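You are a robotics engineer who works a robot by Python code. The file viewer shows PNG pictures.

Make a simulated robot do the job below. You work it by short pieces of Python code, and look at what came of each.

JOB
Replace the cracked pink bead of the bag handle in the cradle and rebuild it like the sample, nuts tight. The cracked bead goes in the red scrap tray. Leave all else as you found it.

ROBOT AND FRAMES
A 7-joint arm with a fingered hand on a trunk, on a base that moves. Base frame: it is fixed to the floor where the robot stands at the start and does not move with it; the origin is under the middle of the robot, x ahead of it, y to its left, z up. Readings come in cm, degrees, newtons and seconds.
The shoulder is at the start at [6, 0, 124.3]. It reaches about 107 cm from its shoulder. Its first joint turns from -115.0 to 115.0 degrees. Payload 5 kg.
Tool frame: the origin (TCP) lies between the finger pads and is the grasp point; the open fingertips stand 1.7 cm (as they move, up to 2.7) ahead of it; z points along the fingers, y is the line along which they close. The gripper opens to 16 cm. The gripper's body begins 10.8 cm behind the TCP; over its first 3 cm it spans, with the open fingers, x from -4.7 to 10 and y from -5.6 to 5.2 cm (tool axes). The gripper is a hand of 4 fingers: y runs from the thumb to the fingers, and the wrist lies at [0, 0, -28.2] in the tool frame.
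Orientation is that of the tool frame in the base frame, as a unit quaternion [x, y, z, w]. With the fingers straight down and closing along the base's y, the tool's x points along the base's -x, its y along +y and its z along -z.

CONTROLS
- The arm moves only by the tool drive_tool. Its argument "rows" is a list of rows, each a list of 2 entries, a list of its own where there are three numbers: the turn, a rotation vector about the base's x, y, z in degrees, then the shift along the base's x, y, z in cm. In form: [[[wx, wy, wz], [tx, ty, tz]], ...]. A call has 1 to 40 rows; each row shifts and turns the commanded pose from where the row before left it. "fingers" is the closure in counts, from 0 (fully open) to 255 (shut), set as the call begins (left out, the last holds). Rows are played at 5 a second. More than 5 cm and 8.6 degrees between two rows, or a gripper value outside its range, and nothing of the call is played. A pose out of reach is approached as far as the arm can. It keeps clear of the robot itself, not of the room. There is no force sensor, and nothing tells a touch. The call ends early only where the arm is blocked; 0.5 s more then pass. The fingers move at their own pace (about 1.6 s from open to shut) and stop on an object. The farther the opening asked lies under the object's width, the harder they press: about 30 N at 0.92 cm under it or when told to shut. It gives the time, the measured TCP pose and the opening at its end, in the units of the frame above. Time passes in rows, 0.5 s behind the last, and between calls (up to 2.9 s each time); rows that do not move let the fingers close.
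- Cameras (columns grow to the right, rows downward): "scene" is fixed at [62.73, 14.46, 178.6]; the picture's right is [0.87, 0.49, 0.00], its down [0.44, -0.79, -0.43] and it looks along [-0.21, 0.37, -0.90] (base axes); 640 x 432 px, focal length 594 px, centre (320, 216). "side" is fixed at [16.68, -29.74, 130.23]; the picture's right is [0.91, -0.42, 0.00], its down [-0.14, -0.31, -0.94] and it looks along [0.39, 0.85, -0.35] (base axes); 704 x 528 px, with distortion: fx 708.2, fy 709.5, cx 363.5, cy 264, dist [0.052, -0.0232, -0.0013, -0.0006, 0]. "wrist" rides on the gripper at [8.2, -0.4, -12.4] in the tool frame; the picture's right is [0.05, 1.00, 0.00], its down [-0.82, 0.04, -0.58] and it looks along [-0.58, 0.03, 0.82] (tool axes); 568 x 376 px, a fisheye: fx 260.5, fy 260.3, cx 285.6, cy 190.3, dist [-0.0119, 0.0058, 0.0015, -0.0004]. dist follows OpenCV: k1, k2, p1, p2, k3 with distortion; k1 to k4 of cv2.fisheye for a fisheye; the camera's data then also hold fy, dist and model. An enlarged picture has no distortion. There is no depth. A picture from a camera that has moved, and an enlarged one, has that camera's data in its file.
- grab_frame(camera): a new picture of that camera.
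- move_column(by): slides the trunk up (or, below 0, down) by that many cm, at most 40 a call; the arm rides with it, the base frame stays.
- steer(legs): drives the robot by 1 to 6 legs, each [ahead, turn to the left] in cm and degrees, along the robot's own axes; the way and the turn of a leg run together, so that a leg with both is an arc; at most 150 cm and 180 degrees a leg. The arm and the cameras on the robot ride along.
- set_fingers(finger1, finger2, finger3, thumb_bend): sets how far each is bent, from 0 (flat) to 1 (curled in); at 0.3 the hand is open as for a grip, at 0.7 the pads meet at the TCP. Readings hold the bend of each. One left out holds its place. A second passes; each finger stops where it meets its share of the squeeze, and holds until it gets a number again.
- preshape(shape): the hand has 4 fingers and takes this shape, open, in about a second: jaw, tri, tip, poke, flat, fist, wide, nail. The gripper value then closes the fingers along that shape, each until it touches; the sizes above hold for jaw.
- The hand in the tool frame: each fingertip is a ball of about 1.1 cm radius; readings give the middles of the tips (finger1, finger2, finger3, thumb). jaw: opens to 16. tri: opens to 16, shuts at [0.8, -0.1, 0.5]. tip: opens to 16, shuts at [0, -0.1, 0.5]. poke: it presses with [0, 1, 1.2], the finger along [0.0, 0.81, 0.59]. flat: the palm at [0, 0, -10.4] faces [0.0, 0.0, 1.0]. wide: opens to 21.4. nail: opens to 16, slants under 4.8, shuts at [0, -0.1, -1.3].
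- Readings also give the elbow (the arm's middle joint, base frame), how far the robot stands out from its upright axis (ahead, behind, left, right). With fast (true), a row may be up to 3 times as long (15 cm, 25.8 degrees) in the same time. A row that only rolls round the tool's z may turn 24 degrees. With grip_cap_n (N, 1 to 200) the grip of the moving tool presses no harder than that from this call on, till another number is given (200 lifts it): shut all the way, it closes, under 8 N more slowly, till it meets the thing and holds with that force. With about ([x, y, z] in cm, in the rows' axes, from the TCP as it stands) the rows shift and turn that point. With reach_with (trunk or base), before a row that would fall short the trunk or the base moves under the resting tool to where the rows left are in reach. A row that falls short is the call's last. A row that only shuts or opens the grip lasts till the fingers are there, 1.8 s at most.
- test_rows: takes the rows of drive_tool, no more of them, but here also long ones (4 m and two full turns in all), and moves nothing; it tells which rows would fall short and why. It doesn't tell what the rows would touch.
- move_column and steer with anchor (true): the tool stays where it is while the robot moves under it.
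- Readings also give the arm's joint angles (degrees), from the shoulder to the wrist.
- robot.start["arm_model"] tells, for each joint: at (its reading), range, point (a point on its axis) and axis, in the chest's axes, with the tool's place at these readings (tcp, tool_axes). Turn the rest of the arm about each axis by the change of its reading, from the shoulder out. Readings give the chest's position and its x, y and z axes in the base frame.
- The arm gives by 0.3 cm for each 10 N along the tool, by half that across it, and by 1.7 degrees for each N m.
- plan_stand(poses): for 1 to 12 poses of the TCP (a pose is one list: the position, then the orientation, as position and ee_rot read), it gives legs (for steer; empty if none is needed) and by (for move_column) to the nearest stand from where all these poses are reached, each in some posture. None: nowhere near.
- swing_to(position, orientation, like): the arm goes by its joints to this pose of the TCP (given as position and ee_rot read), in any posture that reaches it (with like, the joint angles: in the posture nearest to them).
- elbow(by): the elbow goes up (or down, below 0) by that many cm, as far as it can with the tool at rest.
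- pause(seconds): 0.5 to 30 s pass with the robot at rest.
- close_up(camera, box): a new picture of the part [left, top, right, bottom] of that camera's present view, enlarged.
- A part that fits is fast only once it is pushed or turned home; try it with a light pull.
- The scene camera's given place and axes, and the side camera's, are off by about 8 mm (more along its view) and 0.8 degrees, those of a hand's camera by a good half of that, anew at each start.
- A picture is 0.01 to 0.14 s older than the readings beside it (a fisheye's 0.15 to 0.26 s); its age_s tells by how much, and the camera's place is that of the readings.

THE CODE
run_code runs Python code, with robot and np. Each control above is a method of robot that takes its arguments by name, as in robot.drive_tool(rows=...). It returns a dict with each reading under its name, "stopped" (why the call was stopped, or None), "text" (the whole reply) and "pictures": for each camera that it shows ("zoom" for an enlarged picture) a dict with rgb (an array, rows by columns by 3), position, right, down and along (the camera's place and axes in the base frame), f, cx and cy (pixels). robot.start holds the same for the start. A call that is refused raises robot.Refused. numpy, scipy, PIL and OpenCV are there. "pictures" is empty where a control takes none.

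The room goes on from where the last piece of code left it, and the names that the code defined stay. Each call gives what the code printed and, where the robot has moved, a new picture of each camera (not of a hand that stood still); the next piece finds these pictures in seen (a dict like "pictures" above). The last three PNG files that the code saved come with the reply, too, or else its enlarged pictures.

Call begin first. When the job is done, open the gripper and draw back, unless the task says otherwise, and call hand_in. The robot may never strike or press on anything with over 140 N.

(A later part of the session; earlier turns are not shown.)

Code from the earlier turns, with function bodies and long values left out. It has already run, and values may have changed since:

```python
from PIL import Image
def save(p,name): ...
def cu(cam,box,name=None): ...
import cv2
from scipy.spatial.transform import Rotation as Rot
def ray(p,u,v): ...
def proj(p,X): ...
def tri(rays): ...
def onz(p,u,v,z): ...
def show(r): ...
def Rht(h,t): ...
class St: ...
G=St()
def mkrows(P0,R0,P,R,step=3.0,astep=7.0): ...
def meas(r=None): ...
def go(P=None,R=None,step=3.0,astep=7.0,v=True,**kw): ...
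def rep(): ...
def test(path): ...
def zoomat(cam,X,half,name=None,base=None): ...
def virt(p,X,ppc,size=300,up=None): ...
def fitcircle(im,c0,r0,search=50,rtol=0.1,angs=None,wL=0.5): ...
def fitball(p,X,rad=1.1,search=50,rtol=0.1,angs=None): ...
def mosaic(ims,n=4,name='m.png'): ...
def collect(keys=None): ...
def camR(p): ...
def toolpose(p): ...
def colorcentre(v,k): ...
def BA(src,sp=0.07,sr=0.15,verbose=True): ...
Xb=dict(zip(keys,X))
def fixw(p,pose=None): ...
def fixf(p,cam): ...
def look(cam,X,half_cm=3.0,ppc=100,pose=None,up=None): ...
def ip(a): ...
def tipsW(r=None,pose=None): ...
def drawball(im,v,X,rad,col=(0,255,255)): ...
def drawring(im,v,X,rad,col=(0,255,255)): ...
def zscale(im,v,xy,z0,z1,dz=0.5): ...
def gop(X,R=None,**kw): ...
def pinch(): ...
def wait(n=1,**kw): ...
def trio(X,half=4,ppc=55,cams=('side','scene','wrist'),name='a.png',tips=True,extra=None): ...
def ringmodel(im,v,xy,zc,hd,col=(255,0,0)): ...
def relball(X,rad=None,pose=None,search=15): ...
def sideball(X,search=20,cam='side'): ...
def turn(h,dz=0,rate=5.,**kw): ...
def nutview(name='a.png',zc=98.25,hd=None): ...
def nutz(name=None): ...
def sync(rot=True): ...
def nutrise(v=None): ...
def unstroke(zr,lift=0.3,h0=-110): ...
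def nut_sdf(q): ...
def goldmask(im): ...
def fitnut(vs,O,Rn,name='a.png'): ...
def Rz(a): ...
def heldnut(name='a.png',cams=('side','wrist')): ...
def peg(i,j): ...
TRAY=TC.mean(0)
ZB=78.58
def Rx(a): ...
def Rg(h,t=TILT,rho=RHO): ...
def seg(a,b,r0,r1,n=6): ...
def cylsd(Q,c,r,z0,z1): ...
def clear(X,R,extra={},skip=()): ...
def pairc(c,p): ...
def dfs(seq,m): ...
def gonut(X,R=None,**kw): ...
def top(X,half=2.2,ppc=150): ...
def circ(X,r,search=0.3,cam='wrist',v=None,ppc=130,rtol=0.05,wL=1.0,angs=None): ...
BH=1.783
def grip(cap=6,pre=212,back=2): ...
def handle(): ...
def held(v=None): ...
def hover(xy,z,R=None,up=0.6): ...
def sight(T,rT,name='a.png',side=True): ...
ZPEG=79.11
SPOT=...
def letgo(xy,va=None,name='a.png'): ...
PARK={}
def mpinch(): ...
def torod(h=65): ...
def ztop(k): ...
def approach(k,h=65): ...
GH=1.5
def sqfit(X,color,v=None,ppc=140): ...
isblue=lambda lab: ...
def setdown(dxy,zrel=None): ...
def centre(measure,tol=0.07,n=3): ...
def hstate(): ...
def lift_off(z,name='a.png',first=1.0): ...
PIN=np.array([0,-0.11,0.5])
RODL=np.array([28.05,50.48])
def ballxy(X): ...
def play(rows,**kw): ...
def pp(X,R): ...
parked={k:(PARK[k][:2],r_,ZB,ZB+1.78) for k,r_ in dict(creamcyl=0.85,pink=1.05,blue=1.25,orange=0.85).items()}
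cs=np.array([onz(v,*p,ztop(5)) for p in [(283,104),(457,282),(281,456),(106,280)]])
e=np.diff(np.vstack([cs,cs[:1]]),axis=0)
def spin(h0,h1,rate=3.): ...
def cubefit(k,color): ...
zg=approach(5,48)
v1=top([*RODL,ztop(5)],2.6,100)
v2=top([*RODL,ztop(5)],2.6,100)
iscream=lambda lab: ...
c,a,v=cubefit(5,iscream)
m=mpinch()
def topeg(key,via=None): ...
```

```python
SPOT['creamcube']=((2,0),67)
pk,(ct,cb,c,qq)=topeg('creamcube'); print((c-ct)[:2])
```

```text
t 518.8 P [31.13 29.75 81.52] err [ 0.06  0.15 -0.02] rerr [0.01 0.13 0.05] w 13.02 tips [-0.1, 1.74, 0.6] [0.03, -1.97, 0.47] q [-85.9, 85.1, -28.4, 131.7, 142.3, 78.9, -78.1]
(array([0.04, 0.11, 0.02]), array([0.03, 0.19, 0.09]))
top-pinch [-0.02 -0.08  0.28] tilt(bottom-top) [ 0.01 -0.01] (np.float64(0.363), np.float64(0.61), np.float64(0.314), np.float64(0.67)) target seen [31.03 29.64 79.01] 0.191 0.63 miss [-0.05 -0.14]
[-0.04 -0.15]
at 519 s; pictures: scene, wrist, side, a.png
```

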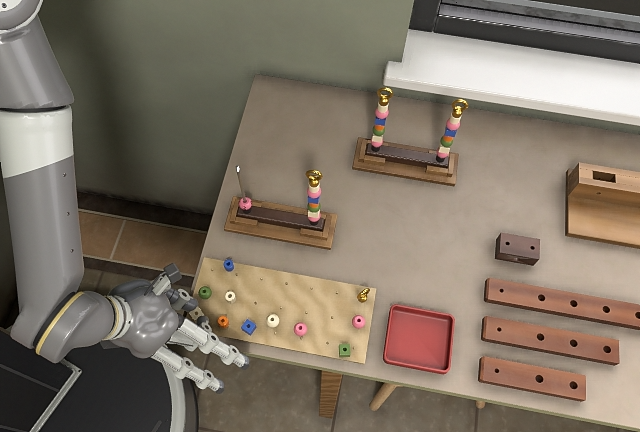

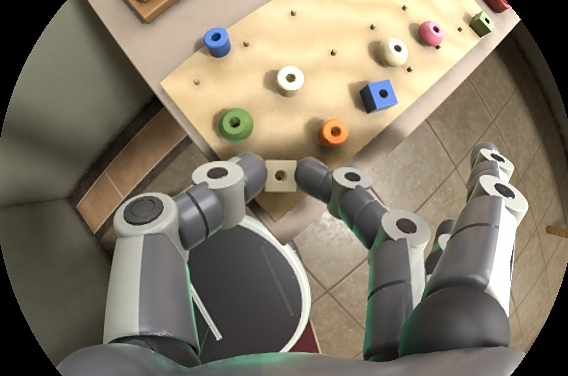

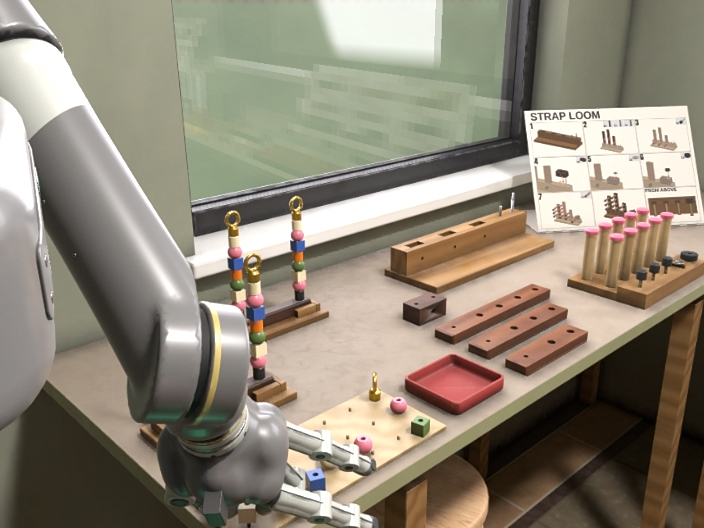

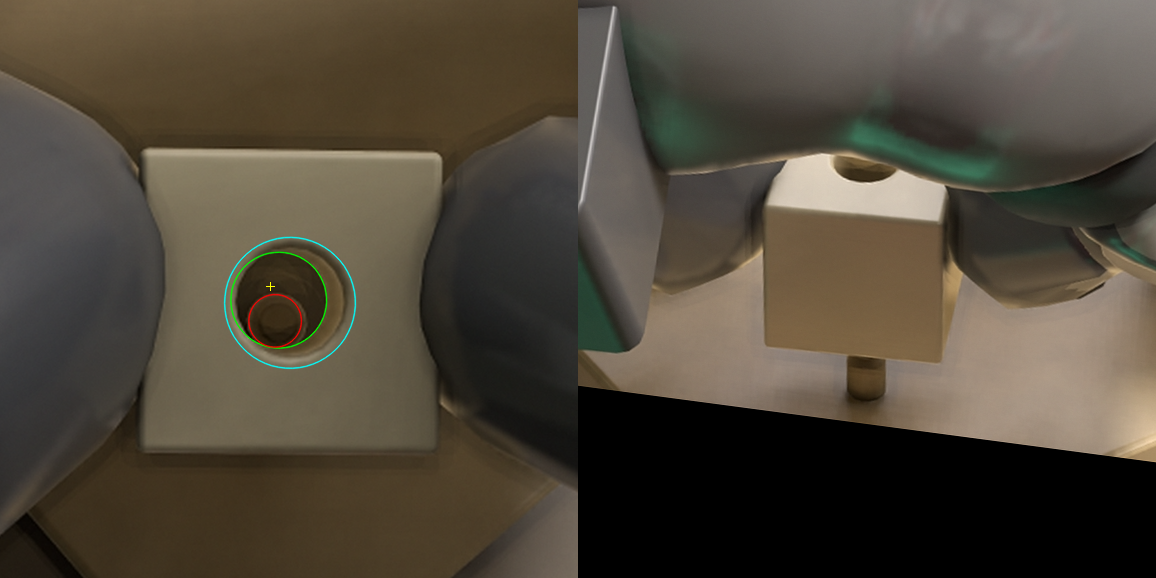

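```python
va,v=setdown(np.array([-0.03,-0.11]))
PARK['creamcube']=letgo(pk,va,'b.png')
gop([*pk,87],step=1.5,v=False)
gop([35,38,92],Rg(65),step=2,v=False)
torod()
R6=Rg(65,36)
zg=ztop(6)-BH/2+0.45
gop([*RODL,99],R6,step=1.0,v=False); gop([*RODL,zg+2],step=0.8); wait(1)
m=mpinch(); e=m-pinch(); print(e)
gop([*(RODL-e[:2]),zg-e[2]],step=0.3); wait(1)
m=mpinch(); G.P=G.P+(m-pinch()); print(m)
f=relball([*RODL,ztop(6)-BH/2]); print(f['X']-pinch(),f['q'])
v2=look('side',[*RODL,91],9,32); v3=look('scene',[*RODL,94],9,32); mosaic([cv2.resize(f['im'],(576,576)),v2['rgb'],v3['rgb']],3,'a.png')
```

```text
t 520.8 P [31.   29.62 80.64] err [-0.04  0.13 -0.02] rerr [ 0.13  0.2  -0.02] w 13.51 tips [-0.1, 1.74, 0.6] [0.03, -1.97, 0.47] q [-85.7, 86.4, -27.8, 130.7, 142.9, 79.1, -78.4]
top-pinch [-0.02 -0.09  0.28] (np.float64(0.363), np.float64(0.61), np.float64(0.315), np.float64(0.7))
bead at [31.31 29.62 80.36] 0.365 0.6
elbow [10.39, 26.59, 163.35] [-82.9, 38.7, -15.6, 127.9, 164.1, 19.2, -74.4]
t 536.4 P [27.89 50.3  86.87] err [-0.11  0.13 -0.12] rerr [0.32 0.28 0.34] w 3.74 tips [-0.02, 2.89, 0.62] [0.02, -3.1, 0.47] q [-92.8, 68.7, -22.9, 118.9, 160.8, 45.8, -68.9]
[-0.04  0.15 -0.14]
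t 538.4 P [28.03 50.21 84.79] err [-0.02  0.18 -0.34] rerr [0.32 0.28 0.34] w 3.74 tips [-0.02, 2.89, 0.62] [0.02, -3.1, 0.47] q [-92.1, 71.5, -22.1, 117.1, 161.5, 46.9, -69.8]
[28.11 50.56 84.42]
[-0.01 -0.04 -0.4 ] 0.7333333333333333
at 539 s; pictures: scene, wrist, side, b.png, a.png
```

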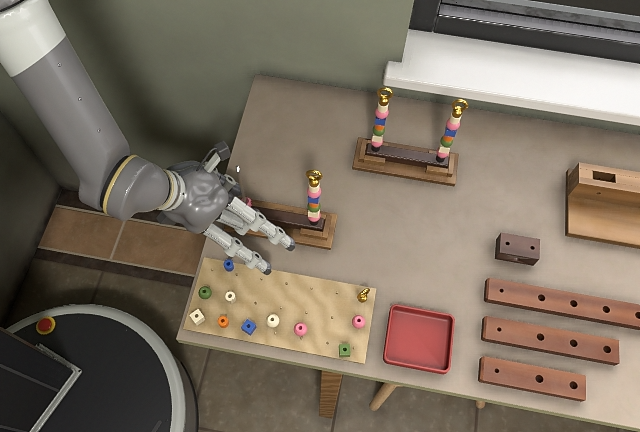

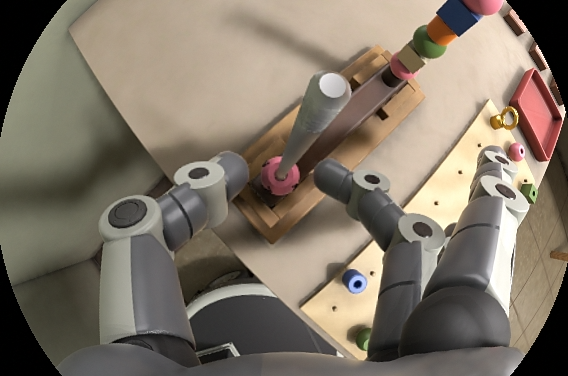

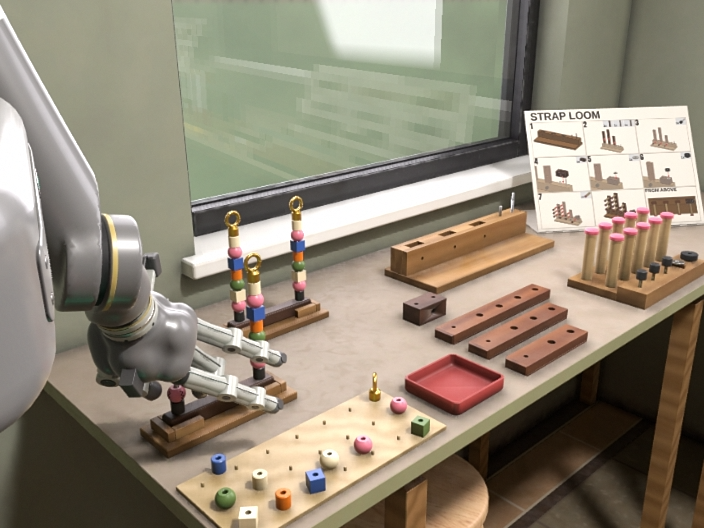

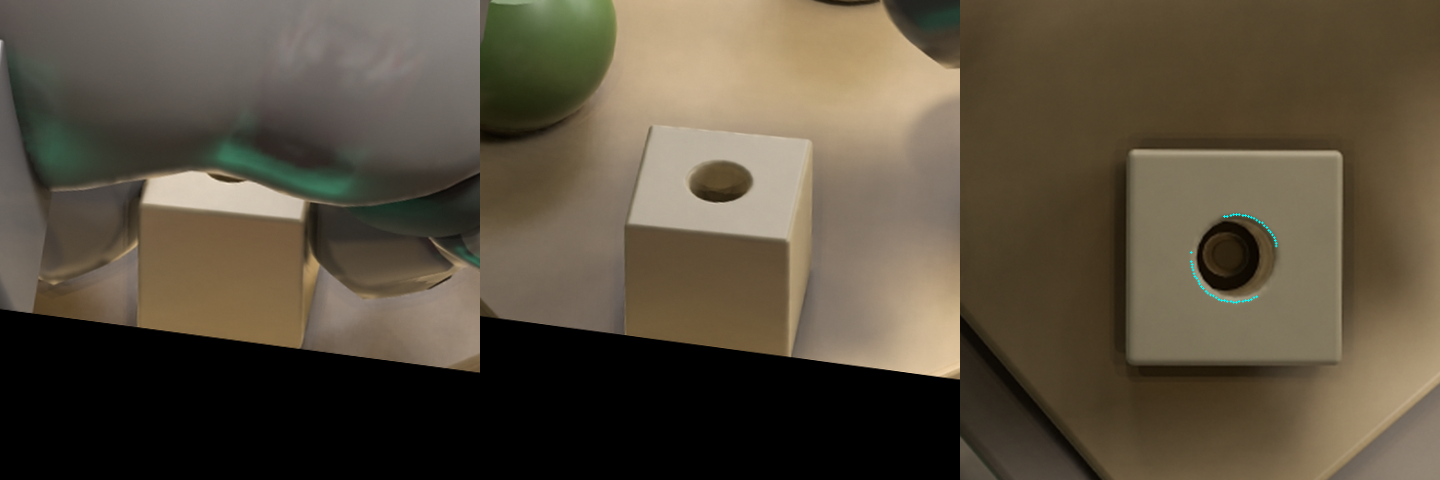

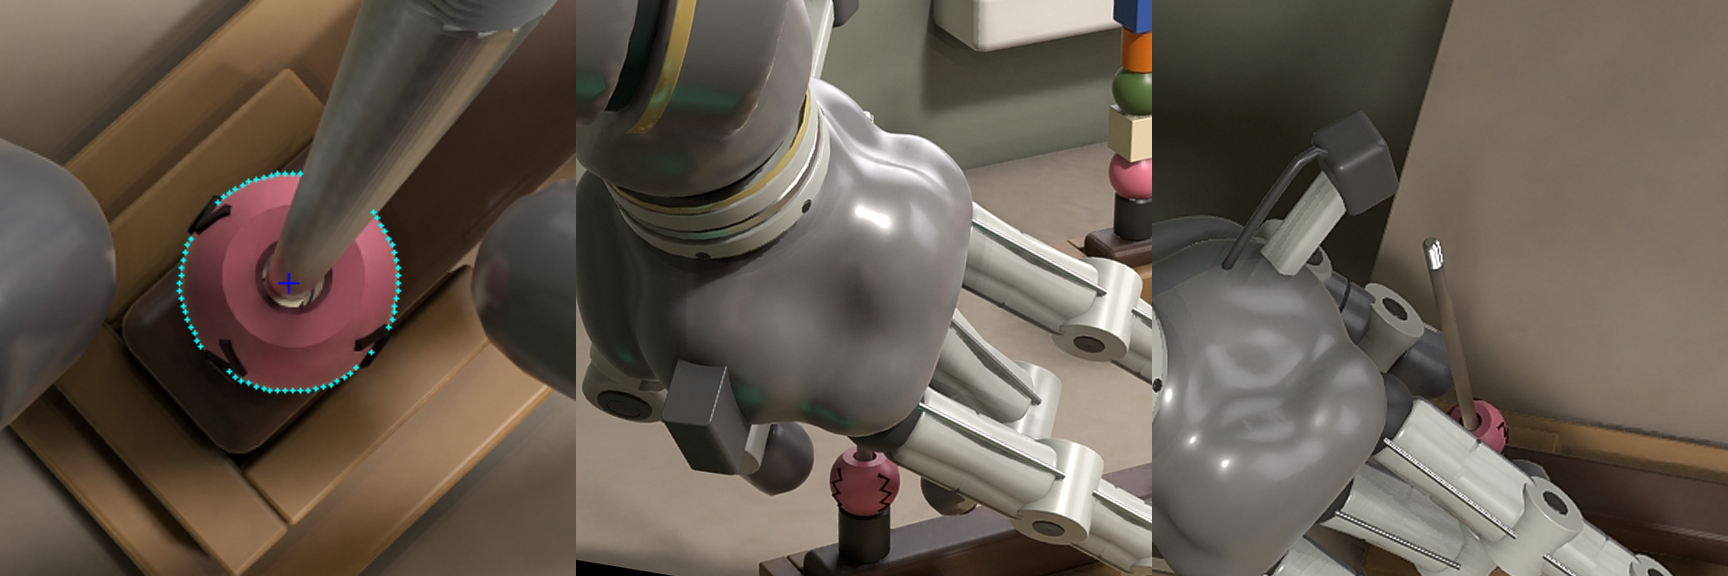

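```python
SPC=np.array([28.1,50.47,81.9])
def spacer(): return look('side',SPC,2.0,80)
vref=spacer(); TREF=cv2.cvtColor(vref['rgb'],cv2.COLOR_RGB2GRAY)[120:225,75:245].astype(np.float32)
def barshift():
    v=spacer(); g=cv2.cvtColor(v['rgb'],cv2.COLOR_RGB2GRAY).astype(np.float32)
    m=cv2.matchTemplate(g,TREF,cv2.TM_CCOEFF_NORMED); _,q,_,(x,y)=cv2.minMaxLoc(m)
    return np.array([(x-75)/80,-(y-120)/75,q])
im=vref['rgb'].copy(); cv2.rectangle(im,(75,120),(245,225),(0,255,255),1); Image.fromarray(im).save('c.png')
G.lowL=False
def hstate(): return sideball(Xb['lowR'],search=25),barshift()
grip(cap=5); print(hstate())
ok=lift_off(pinch()[2],'a.png')
```

```text
grip w 1.76 tips [[2.94, 12.0, -1.04], [-0.03, 1.92, 0.63], [-2.92, 11.79, -1.0], [-0.01, -2.06, 0.4]] [0.04, 0.66, 0.08, 0.65]
(array([-0.08, -0.04,  0.39]), array([0.01, 0.  , 1.  ]))
z 85.4 [-0.05 -0.01  0.52] [ 0.   -0.01  1.  ] | z 87.8 [-0.05 -0.01  0.39] [ 0.   -0.01  0.97] | z 90.2 [ 0.54 -0.2   0.38] [ 0.03 -0.03  0.95] | z 92.6 [-0.02 -0.02  0.63] [ 0.03 -0.04  0.96] | z 95.0 [-0.03 -0.02  0.59] [ 0.03 -0.03  0.99] | z 97.4 [-0.04 -0.02  0.6 ] [ 0.03 -0.03  0.99] | z 99.4 [-0.04 -0.02  0.59] [ 0.01 -0.03  0.98] | 
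top-pinch [ 0.05 -0.09  0.28] tilt(bottom-top) [0.14 0.08] (np.float64(0.388), np.float64(0.98), np.float64(0.34), np.float64(0.56)) target seen [28.25 50.62 96.76] 0.234 0.47 miss [-0.04  0.07]
at 556 s; pictures: scene, wrist, side, c.png, a.png
```

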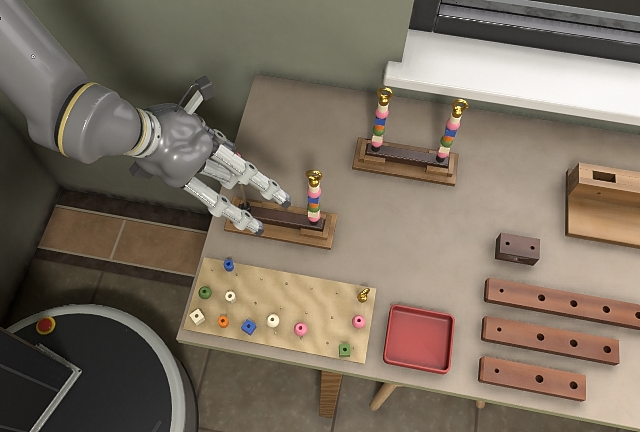

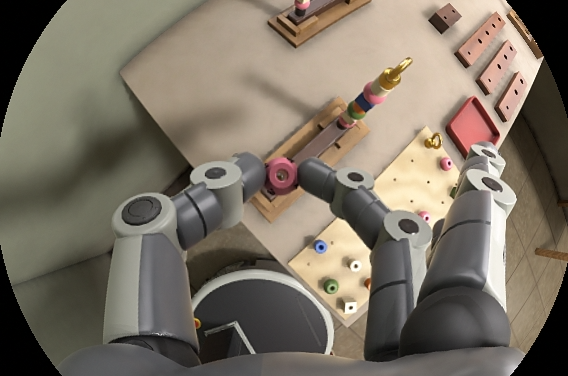

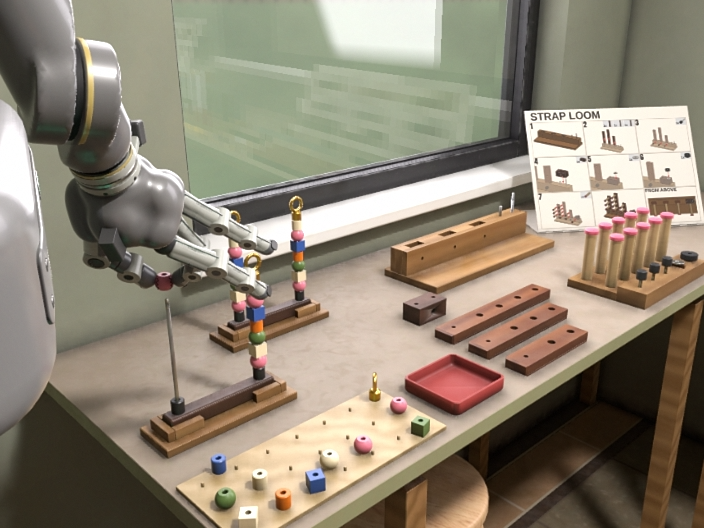

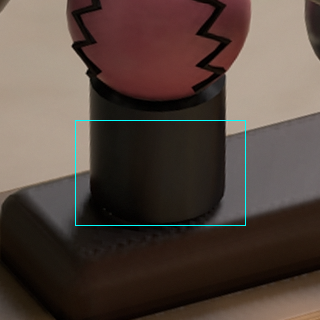

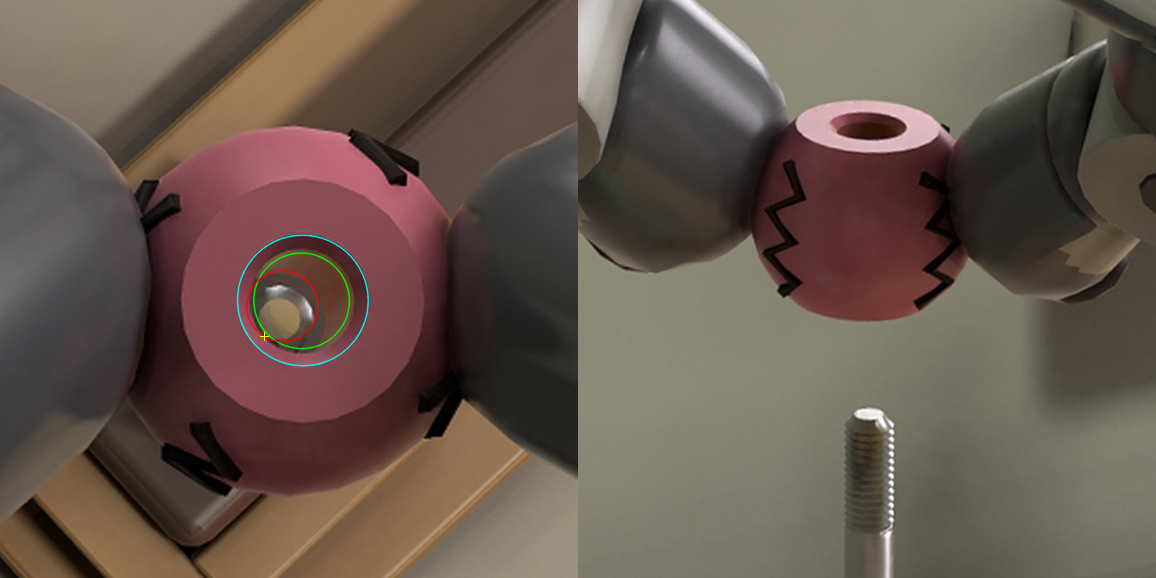

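```python
parked['creamcube']=(peg(2,0)[:2],1.25,ZB,ZB+1.78)
print([(h,t,clear([*TRAY[:2],80.2],Rg(h,t),parked)) for h in (58,65,72) for t in (28,36)])
X=pinch(); gop([*X[:2],103],step=1.2,v=False)
test([pp([50,43,103],Rg(65,33)),pp([*TRAY[:2],98],Rg(65,33)),pp([*TRAY[:2],80.2],Rg(65,33))])
gop([50,43,103],Rg(65,33),step=2.5,v=False); gop([*TRAY[:2],98],step=2.5,v=False); gop([*TRAY[:2],82],step=2); wait(1); print(sync())
vs=trio([*TRAY[:2],80],cams=('side','wrist','scene'),half=7,ppc=36,tips=False)
```

```text
[(58, 28, (np.float64(0.18913005923205245), 'tray')), (58, 36, (np.float64(0.030171627677950952), 'tray')), (65, 28, (np.float64(0.16043753117026843), 'tray')), (65, 36, (np.float64(-0.1116063616854574), 'tray')), (72, 28, (np.float64(0.08217271312832947), 'tray')), (72, 36, (np.float64(-0.18990874870141833), 'tray'))]
every row is in reach
fingertips at the last pose, as now bent (base frame): [[76.8, 41.2, 83.7], [67.1, 44.2, 80.3], [74.5, 36.8, 80.3], [63.5, 45.8, 80.3]]
t 563.8 P [65.2  44.74 82.49] err [-0.16 -0.14  0.07] rerr [0.35 0.34 0.34] w 13.02 tips [-0.03, 1.92, 0.63] [-0.01, -2.06, 0.4] q [-38.1, 80.8, -10.6, 72.3, 96.2, 26.4, -39.3]
(array([-0.1 , -0.06,  0.13]), array([0.26, 0.36, 0.36]))
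at 564 s; pictures: scene, wrist, side, a.png
```

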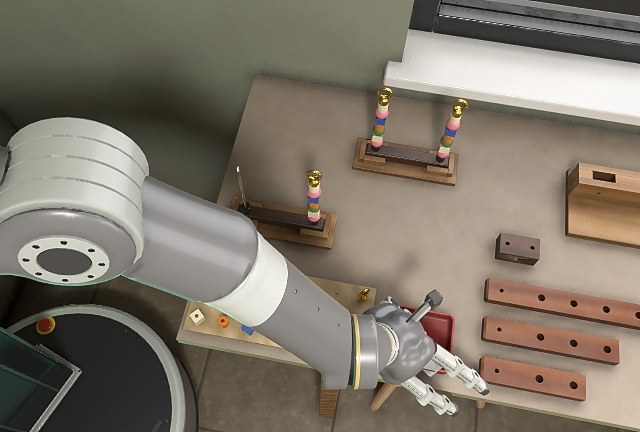

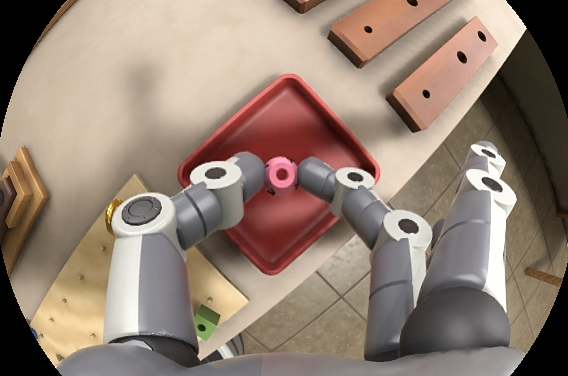

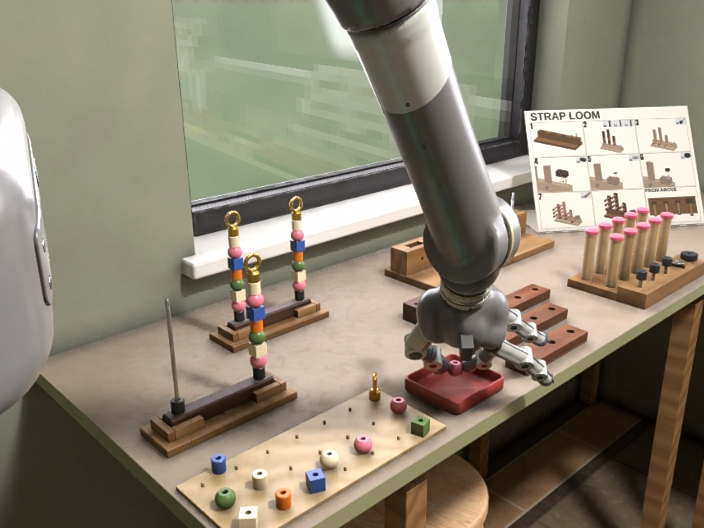

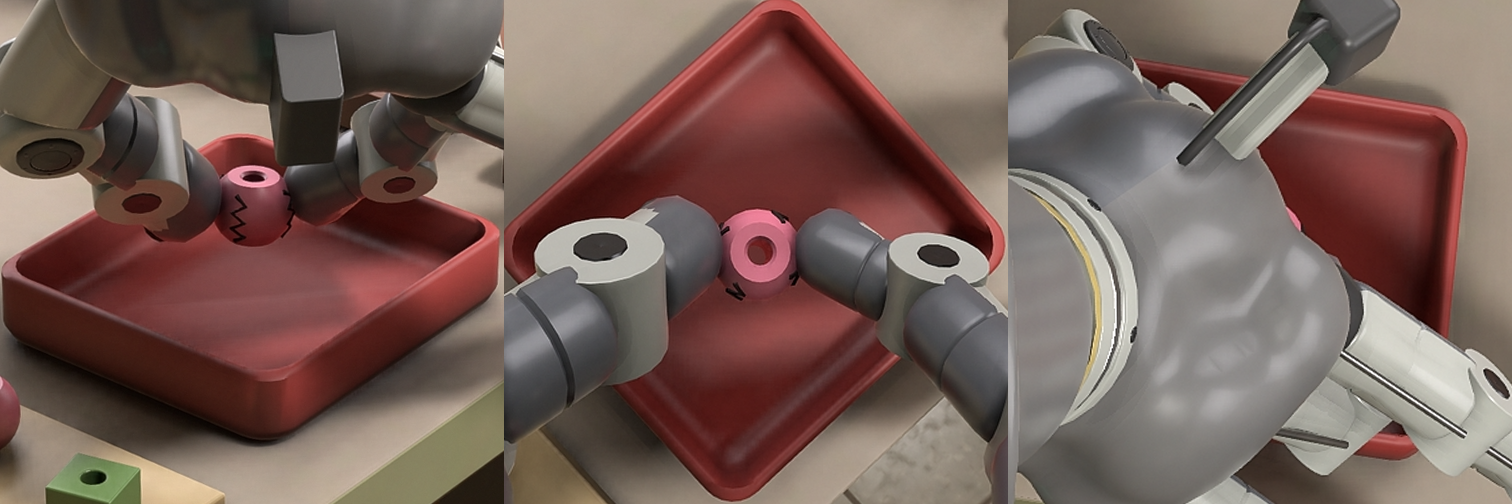

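```python
A65=np.array([np.cos(np.radians(65)),np.sin(np.radians(65))])
xy=TRAY[:2]+1.3*A65
print(clear([*xy,80.15],G.R,parked))
gop([*xy,82],v=False); gop([*xy,80.15],step=0.3); wait(1)
va=look('side',[*xy,80],5,50)
wait(2,fingers=203); go(G.P+[0,0,5],step=0.8); wait(2)
vb=look('side',[*xy,80],5,50); vc=look('wrist',[*xy,80],5,50)
mosaic([va['rgb'],vb['rgb'],vc['rgb']],3,'a.png')
allob={**parked}
print([(h,t,round(float(clear([47.3,36.69,ZB+1.6],Rg(h,t),allob,skip=['pink'])[0]),2),clear([47.3,36.69,ZB+1.6],Rg(h,t),allob,skip=['pink'])[1]) for h in (35,42,50,57,65,75) for t in (31,)])
```

```text
(np.float64(-0.2418235307739866), 'tray')
t 566.4 P [66.01 46.02 80.68] err [ 0.1  -0.03  0.11] rerr [ 0.1  -0.02 -0.02] w 13.02 tips [-0.03, 1.92, 0.63] [-0.01, -2.06, 0.4] q [-38.4, 84.6, -10.8, 66.4, 92.2, 25.6, -33.5]
t 570.0 P [66.   46.   85.47] err [ 0.09 -0.05 -0.1 ] rerr [ 0.   -0.08 -0.05] w 3.07 tips [0.02, 2.65, 0.71] [0.03, -2.95, 0.32] q [-39.6, 77.7, -12.1, 73.1, 90.9, 26.8, -32.5]
[(35, 31, 1.19, 'cream'), (42, 31, 0.84, 'cream'), (50, 31, 0.48, 'cream'), (57, 31, 0.26, 'cream'), (65, 31, 0.05, 'cream'), (75, 31, -0.23, 'cream')]
at 571 s; pictures: scene, wrist, side, a.png
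```

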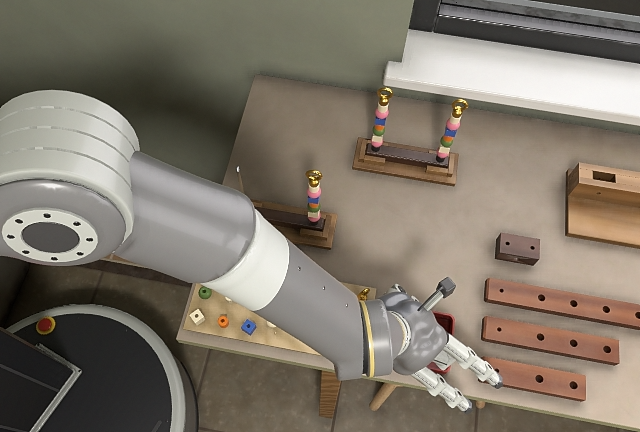

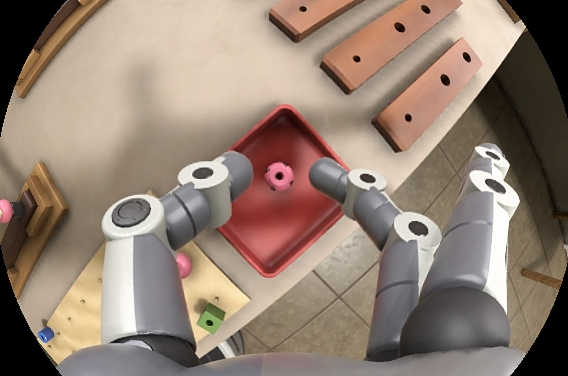

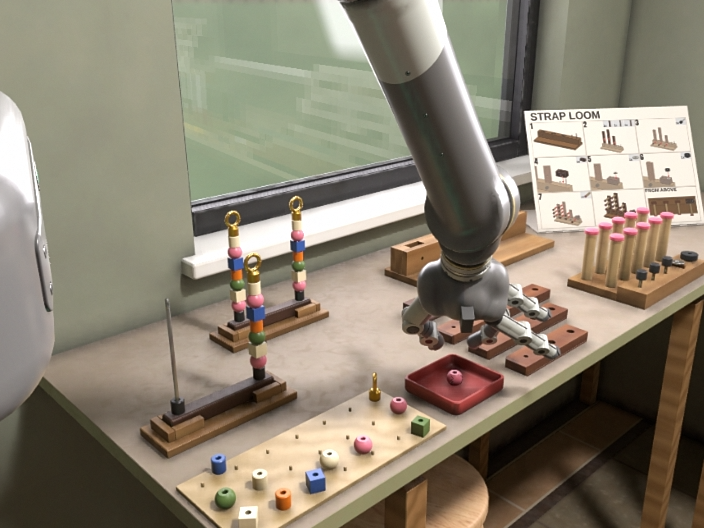

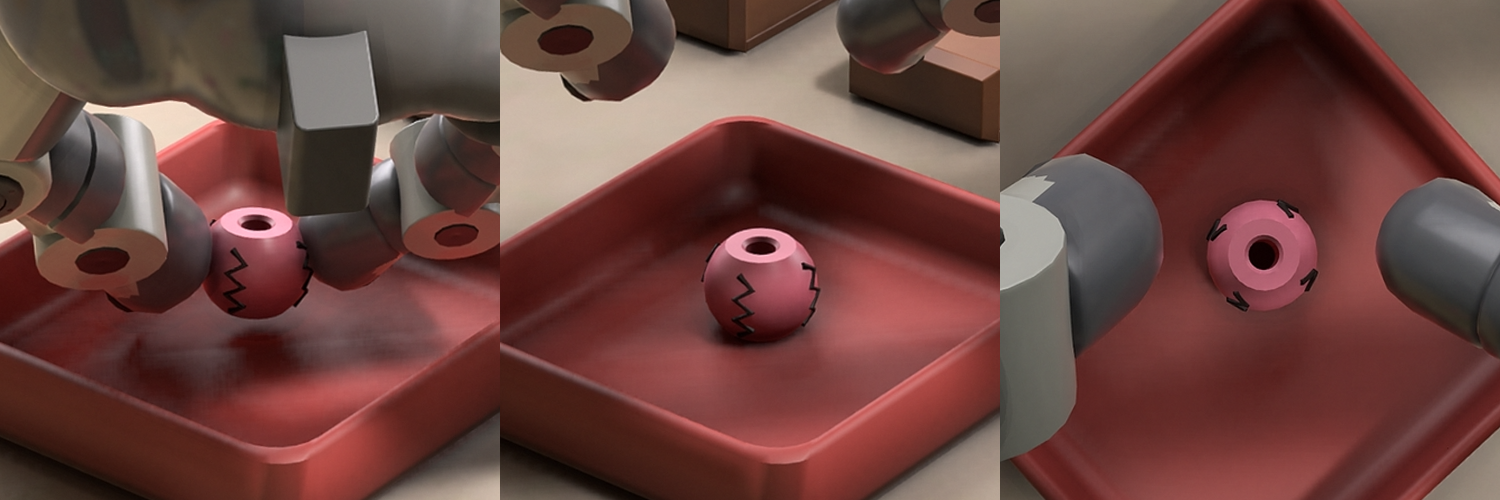

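```python
SP=Xb['sp_pink'].copy()
go(G.P+[0,0,4],step=2,v=False)
def overpick(xy,h,measure,op=200,zp=ZB+1.6):
    gop([*xy,max(pinch()[2],88)],Rg(h),step=2.5,v=False,fingers=op); gop([*xy,zp+2.3],step=1.5,v=False); wait(1); sync()
    c=measure(); print('seen',c,'expected',xy); assert np.linalg.norm(c[:2]-xy)<0.6
    gop([*c[:2],zp+0.5],Rg(h),step=0.4,v=False); wait(1)
    centre(measure,tol=0.08)
    m=mpinch(); go(G.P+[0,0,zp-m[2]],step=0.2,v=False); wait(1); rep()
    print('final off',measure()-pinch(),'measured pinch',mpinch())
overpick(SP[:2],53,lambda:ballxy(SP))
vs=trio(SP+[0,0,0.3],cams=('side','wrist'),half=5.5,ppc=55,tips=False)
```

```text
seen [47.29 36.71 79.49] expected [47.3  36.69]
off [-0.02  0.07]; 
t 579.3 P [47.26 36.43 80.73] err [ 0.06 -0.02  0.03] rerr [ 0.01 -0.29  0.15] w 3.43 tips [-0.03, 2.7, 0.64] [0.0, -2.99, 0.41] q [-62.2, 76.6, -21.9, 109.9, 146.5, 45.7, -70.7]
final off [-0.05  0.02 -0.77] measured pinch [47.35 36.7  80.32]
at 579 s; pictures: scene, wrist, side, a.png
```

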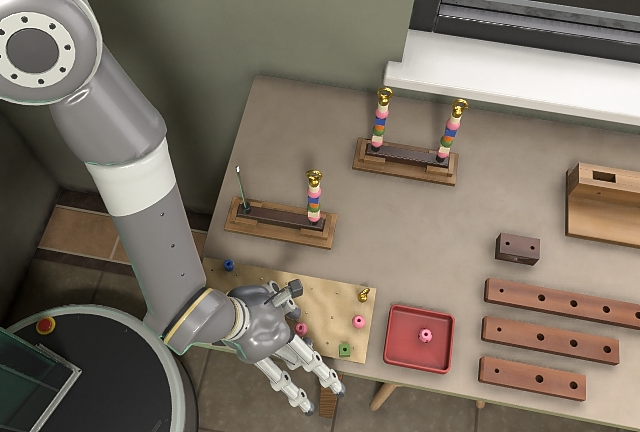

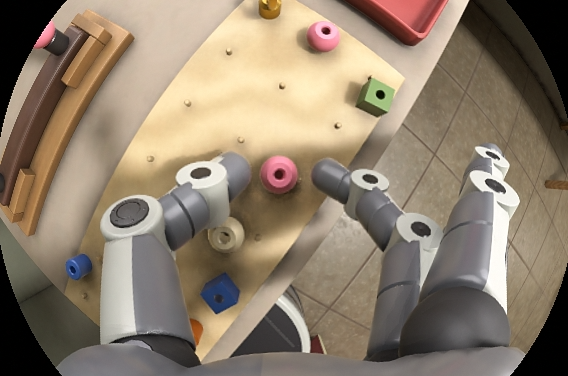

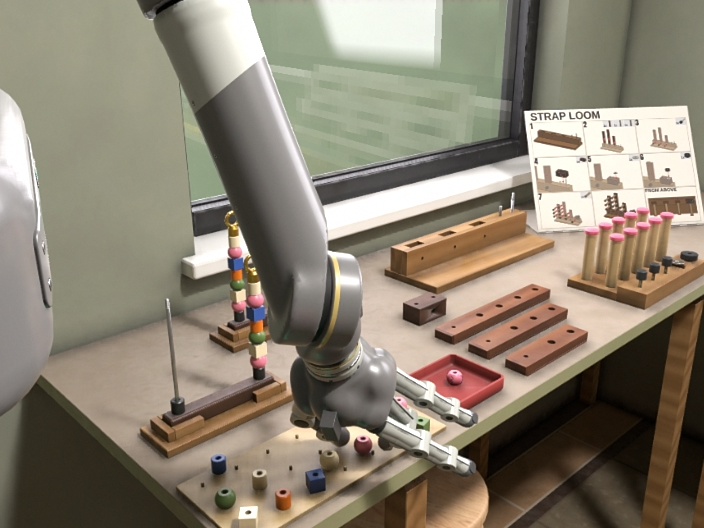

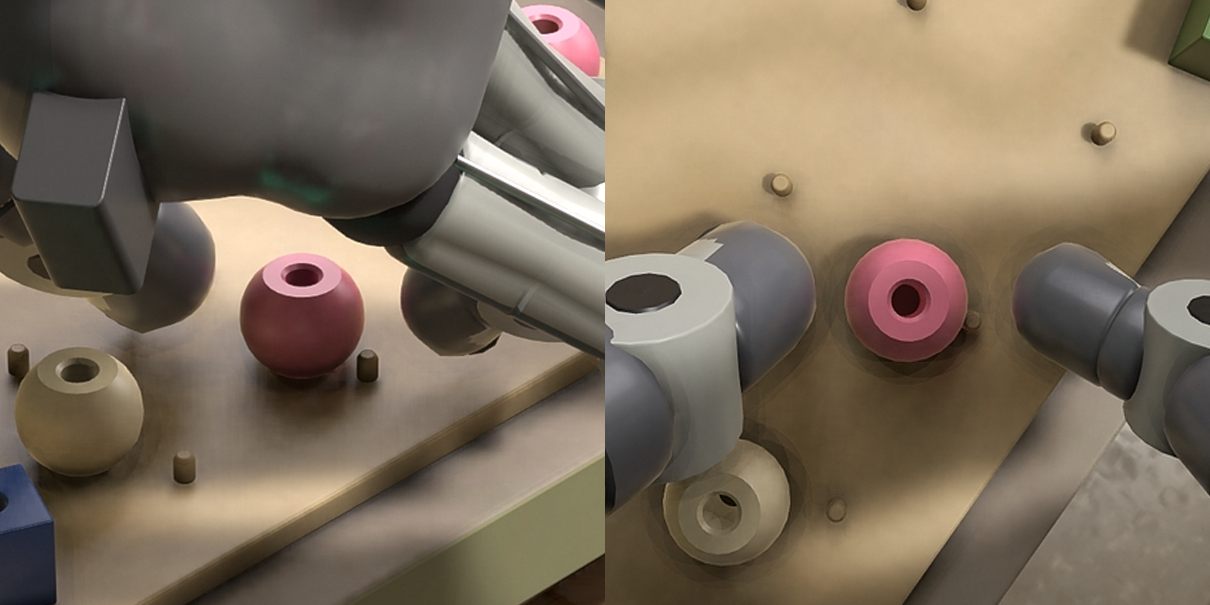

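```python
go(G.P-0.08*G.R[:,1]+[0,0,-0.13],v=False); wait(2,fingers=210); rep()
print(ballxy(SP)-pinch(),mpinch())
vs=trio(SP+[0,0,0.3],cams=('side','wrist'),half=2.8,ppc=110,tips=False)
```

```text
t 581.1 P [47.18 36.38 80.66] err [ 0.04 -0.12  0.1 ] rerr [ 0.   -0.14 -0.08] w 2.78 tips [0.01, 2.36, 0.64] [-0.02, -2.49, 0.35] q [-62.1, 76.8, -21.9, 109.9, 146.3, 46.0, -70.7]
[-0.09  0.17 -0.64] [47.29 36.64 80.25]
at 581 s; pictures: scene, wrist, side, a.png
```

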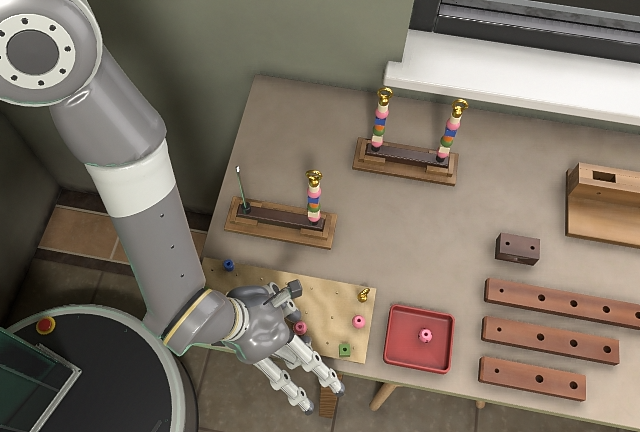

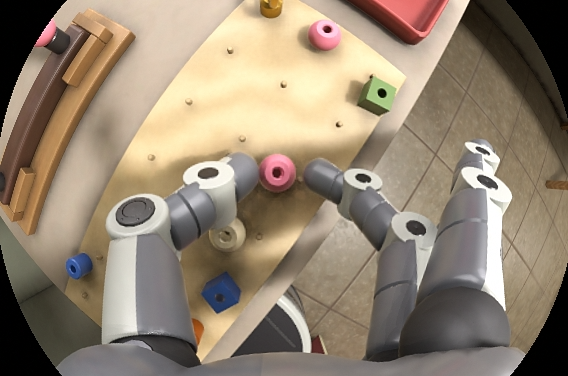

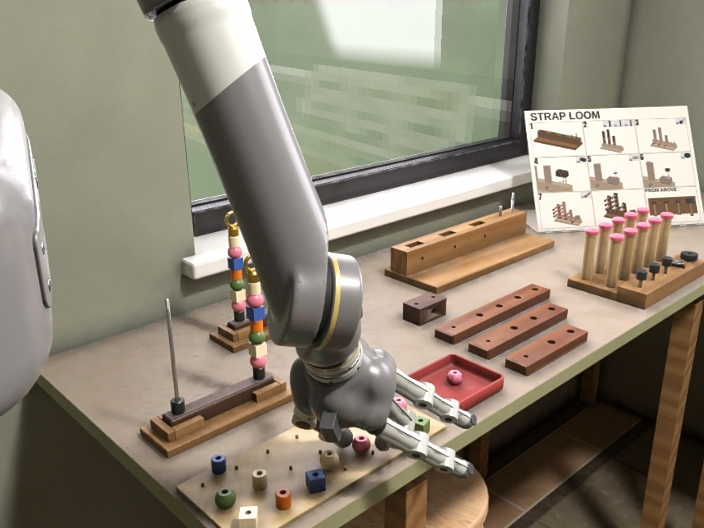

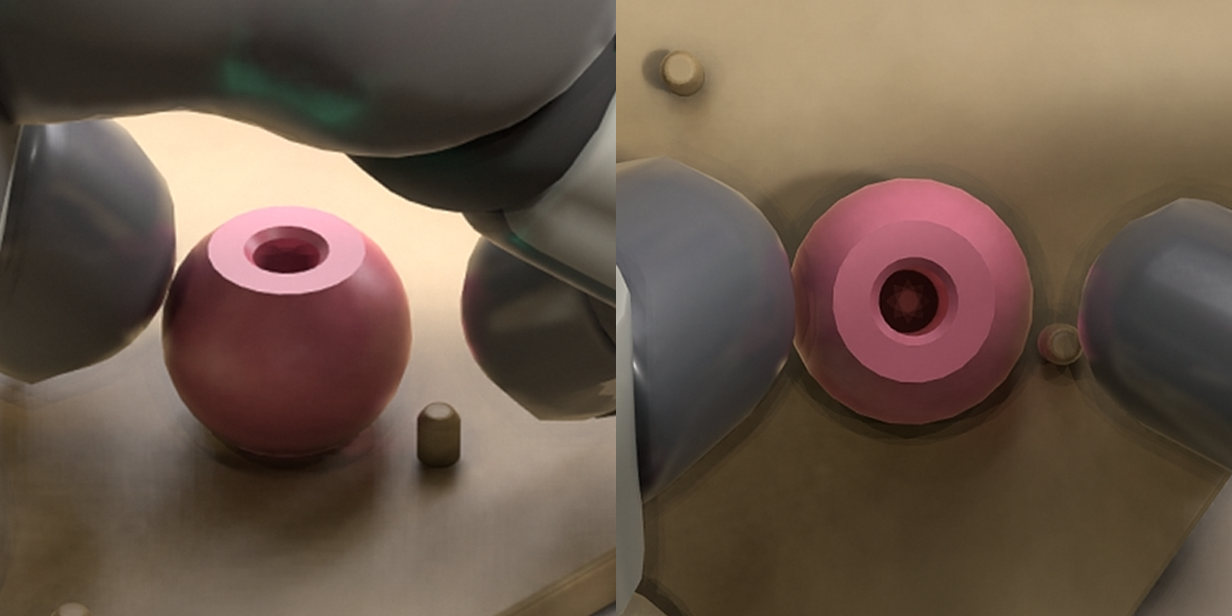

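```python
go(G.P-0.15*G.R[:,1]+[0.02,0.03,-0.03],v=False); wait(1)
print(ballxy(SP)-pinch())
def grip2(cap=5):
    wait(4,fingers=255,grip_cap_n=cap); w=G.r['gripper_width']; print('grip w',w,'tips',G.r['fingertips'],G.r['bend'])
grip2()
va=look('side',SP+[0,0,0.3],2.8,100)
go(G.P+[0,0,1.5],step=0.3,v=False); wait(1)
GH=1.6
ct,cb,q,v=held(); print(ct-pinch(),(cb-ct)[:2],q)
f=relball(pinch()-[0,0,0.7]); print('ball',f['X']-pinch(),f['q'])
vb=look('side',pinch()-[0,0,0.7],2.8,100)
mosaic([va['rgb'],vb['rgb'],cv2.resize(v['rgb'],(560,560))],3,'a.png')
```

```text
[-0.03  0.07 -0.6 ]
grip w 1.76 tips [[3.0, 10.23, 0.11], [0.05, 1.77, 0.6], [-3.11, 10.11, 0.25], [-0.01, -2.12, 0.35]] [0.2, 0.67, 0.22, 0.65]
[ 0.09 -0.58  0.18] [0.03 0.04] (np.float64(0.396), np.float64(0.18), np.float64(0.297), np.float64(0.27))
ball [-0.13 -0.06 -0.98] 0.3
at 587 s; pictures: scene, wrist, side, a.png
```

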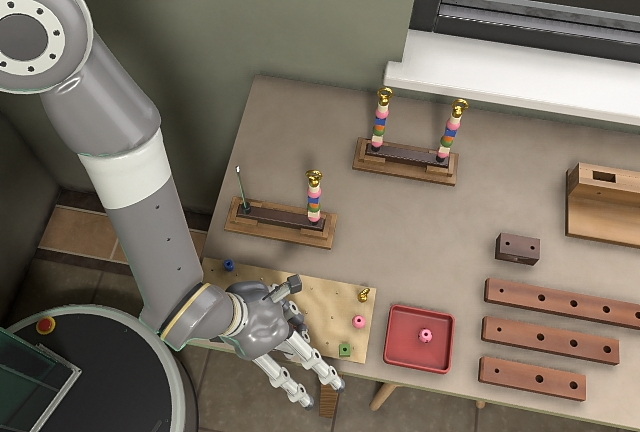

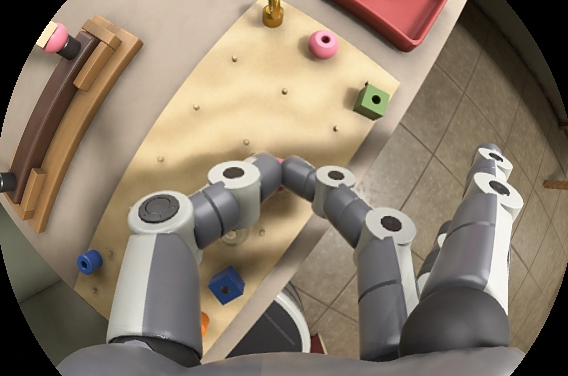

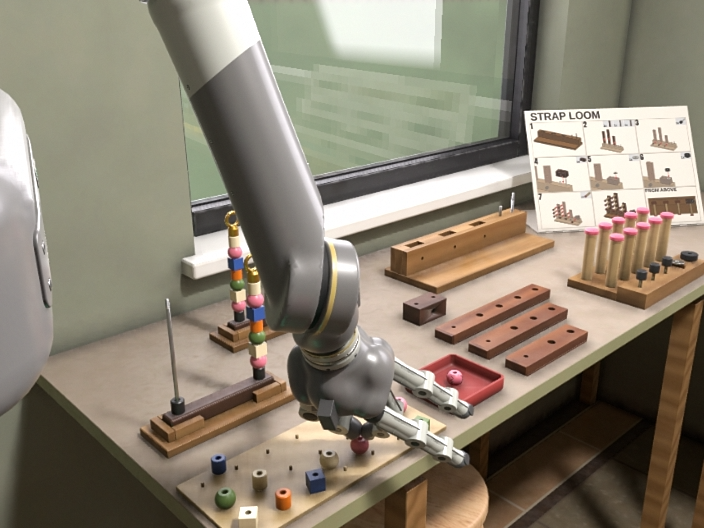

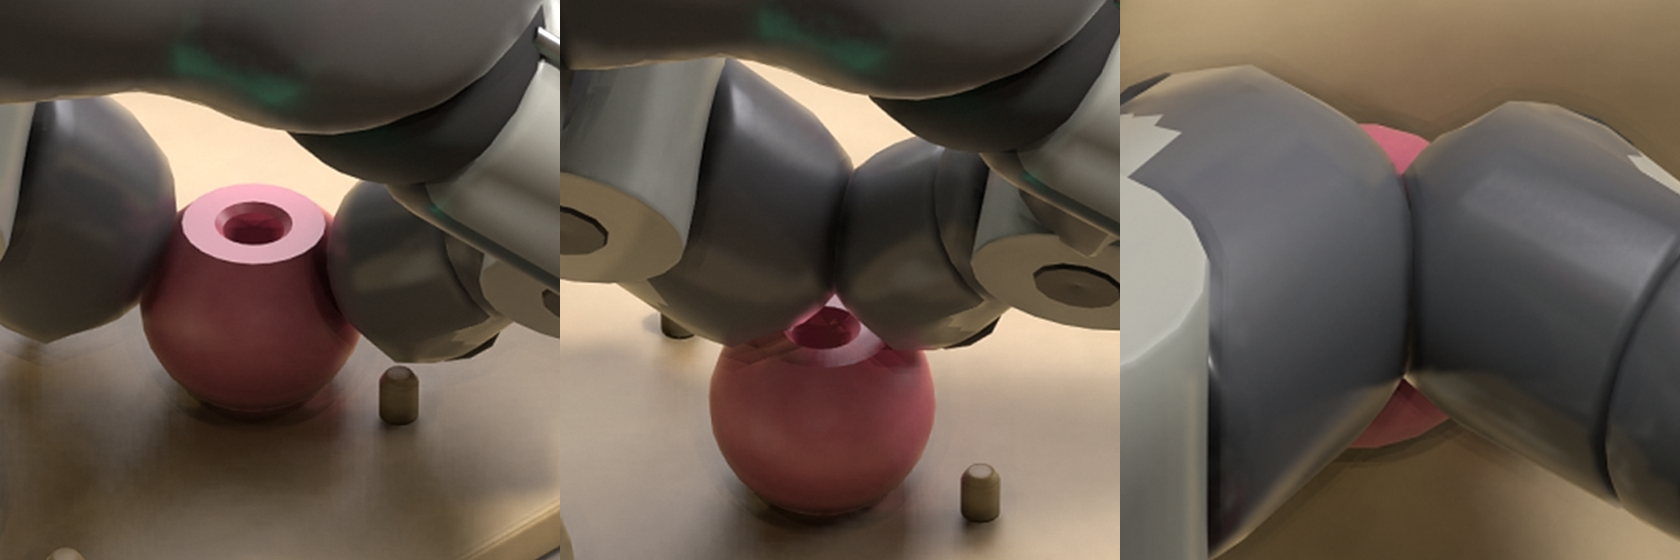

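```python
go(G.P+[0,0,1.0],step=0.5,v=False); wait(2,fingers=198)
Rp=Rg(53,33,0.0)
gop(pinch(),Rp,v=False); wait(1); sync()
c=ballxy(SP); print(c); SP[:2]=c[:2]
PIN=np.array([0,-0.05,0.5])
gop([*SP[:2],ZB+2.2],step=0.4,v=False); wait(1); centre(lambda:ballxy(SP))
ims=[]
for zc in (1.9,1.7,1.55,1.4,1.25):
    go(G.P+[0,0,ZB+zc-pinch()[2]],step=0.2,v=False); wait(1)
    f=relball(SP); m=mpinch()
    print(zc,'reading',round(m[2]-ZB,2),'by ball size',round(pinch()[2]-f['X'][2]+0.89,2),'off',(ballxy(SP)-pinch())[:2],G.r['fingertips'][1],G.r['fingertips'][3],Rot.from_matrix(meas()[1]@G.R.T).as_rotvec(degrees=True))
    if zc in(1.7,1.25): ims.append(look('side',SP+[0,0,0.3],4.4,80)['rgb'])
mosaic(ims,2,'a.png')
```

```text
[47.   36.8  79.49]
off [ 0.05 -0.01]; 
1.9 reading 2.06 by ball size 2.1 off [0.02 0.01] [0.03, 2.84, 0.65] [0.09, -2.96, 0.4] [ 0.01 -0.22 -0.03]
1.7 reading 1.82 by ball size 1.88 off [0.12 0.03] [0.03, 2.84, 0.65] [0.09, -2.96, 0.4] [ 0.01 -0.22 -0.03]
1.55 reading 1.71 by ball size 1.73 off [0.05 0.08] [0.03, 2.84, 0.65] [0.09, -2.96, 0.4] [ 0.01 -0.22 -0.03]
1.4 reading 1.62 by ball size 1.64 off [0.05 0.04] [0.03, 2.84, 0.65] [0.09, -2.96, 0.4] [ 0.06 -0.07  0.02]
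1.25 reading 1.59 by ball size 1.59 off [0.04 0.02] [0.03, 2.84, 0.65] [0.09, -2.96, 0.4] [0.26 0.03 0.08]
at 596 s; pictures: scene, wrist, side, a.png
```

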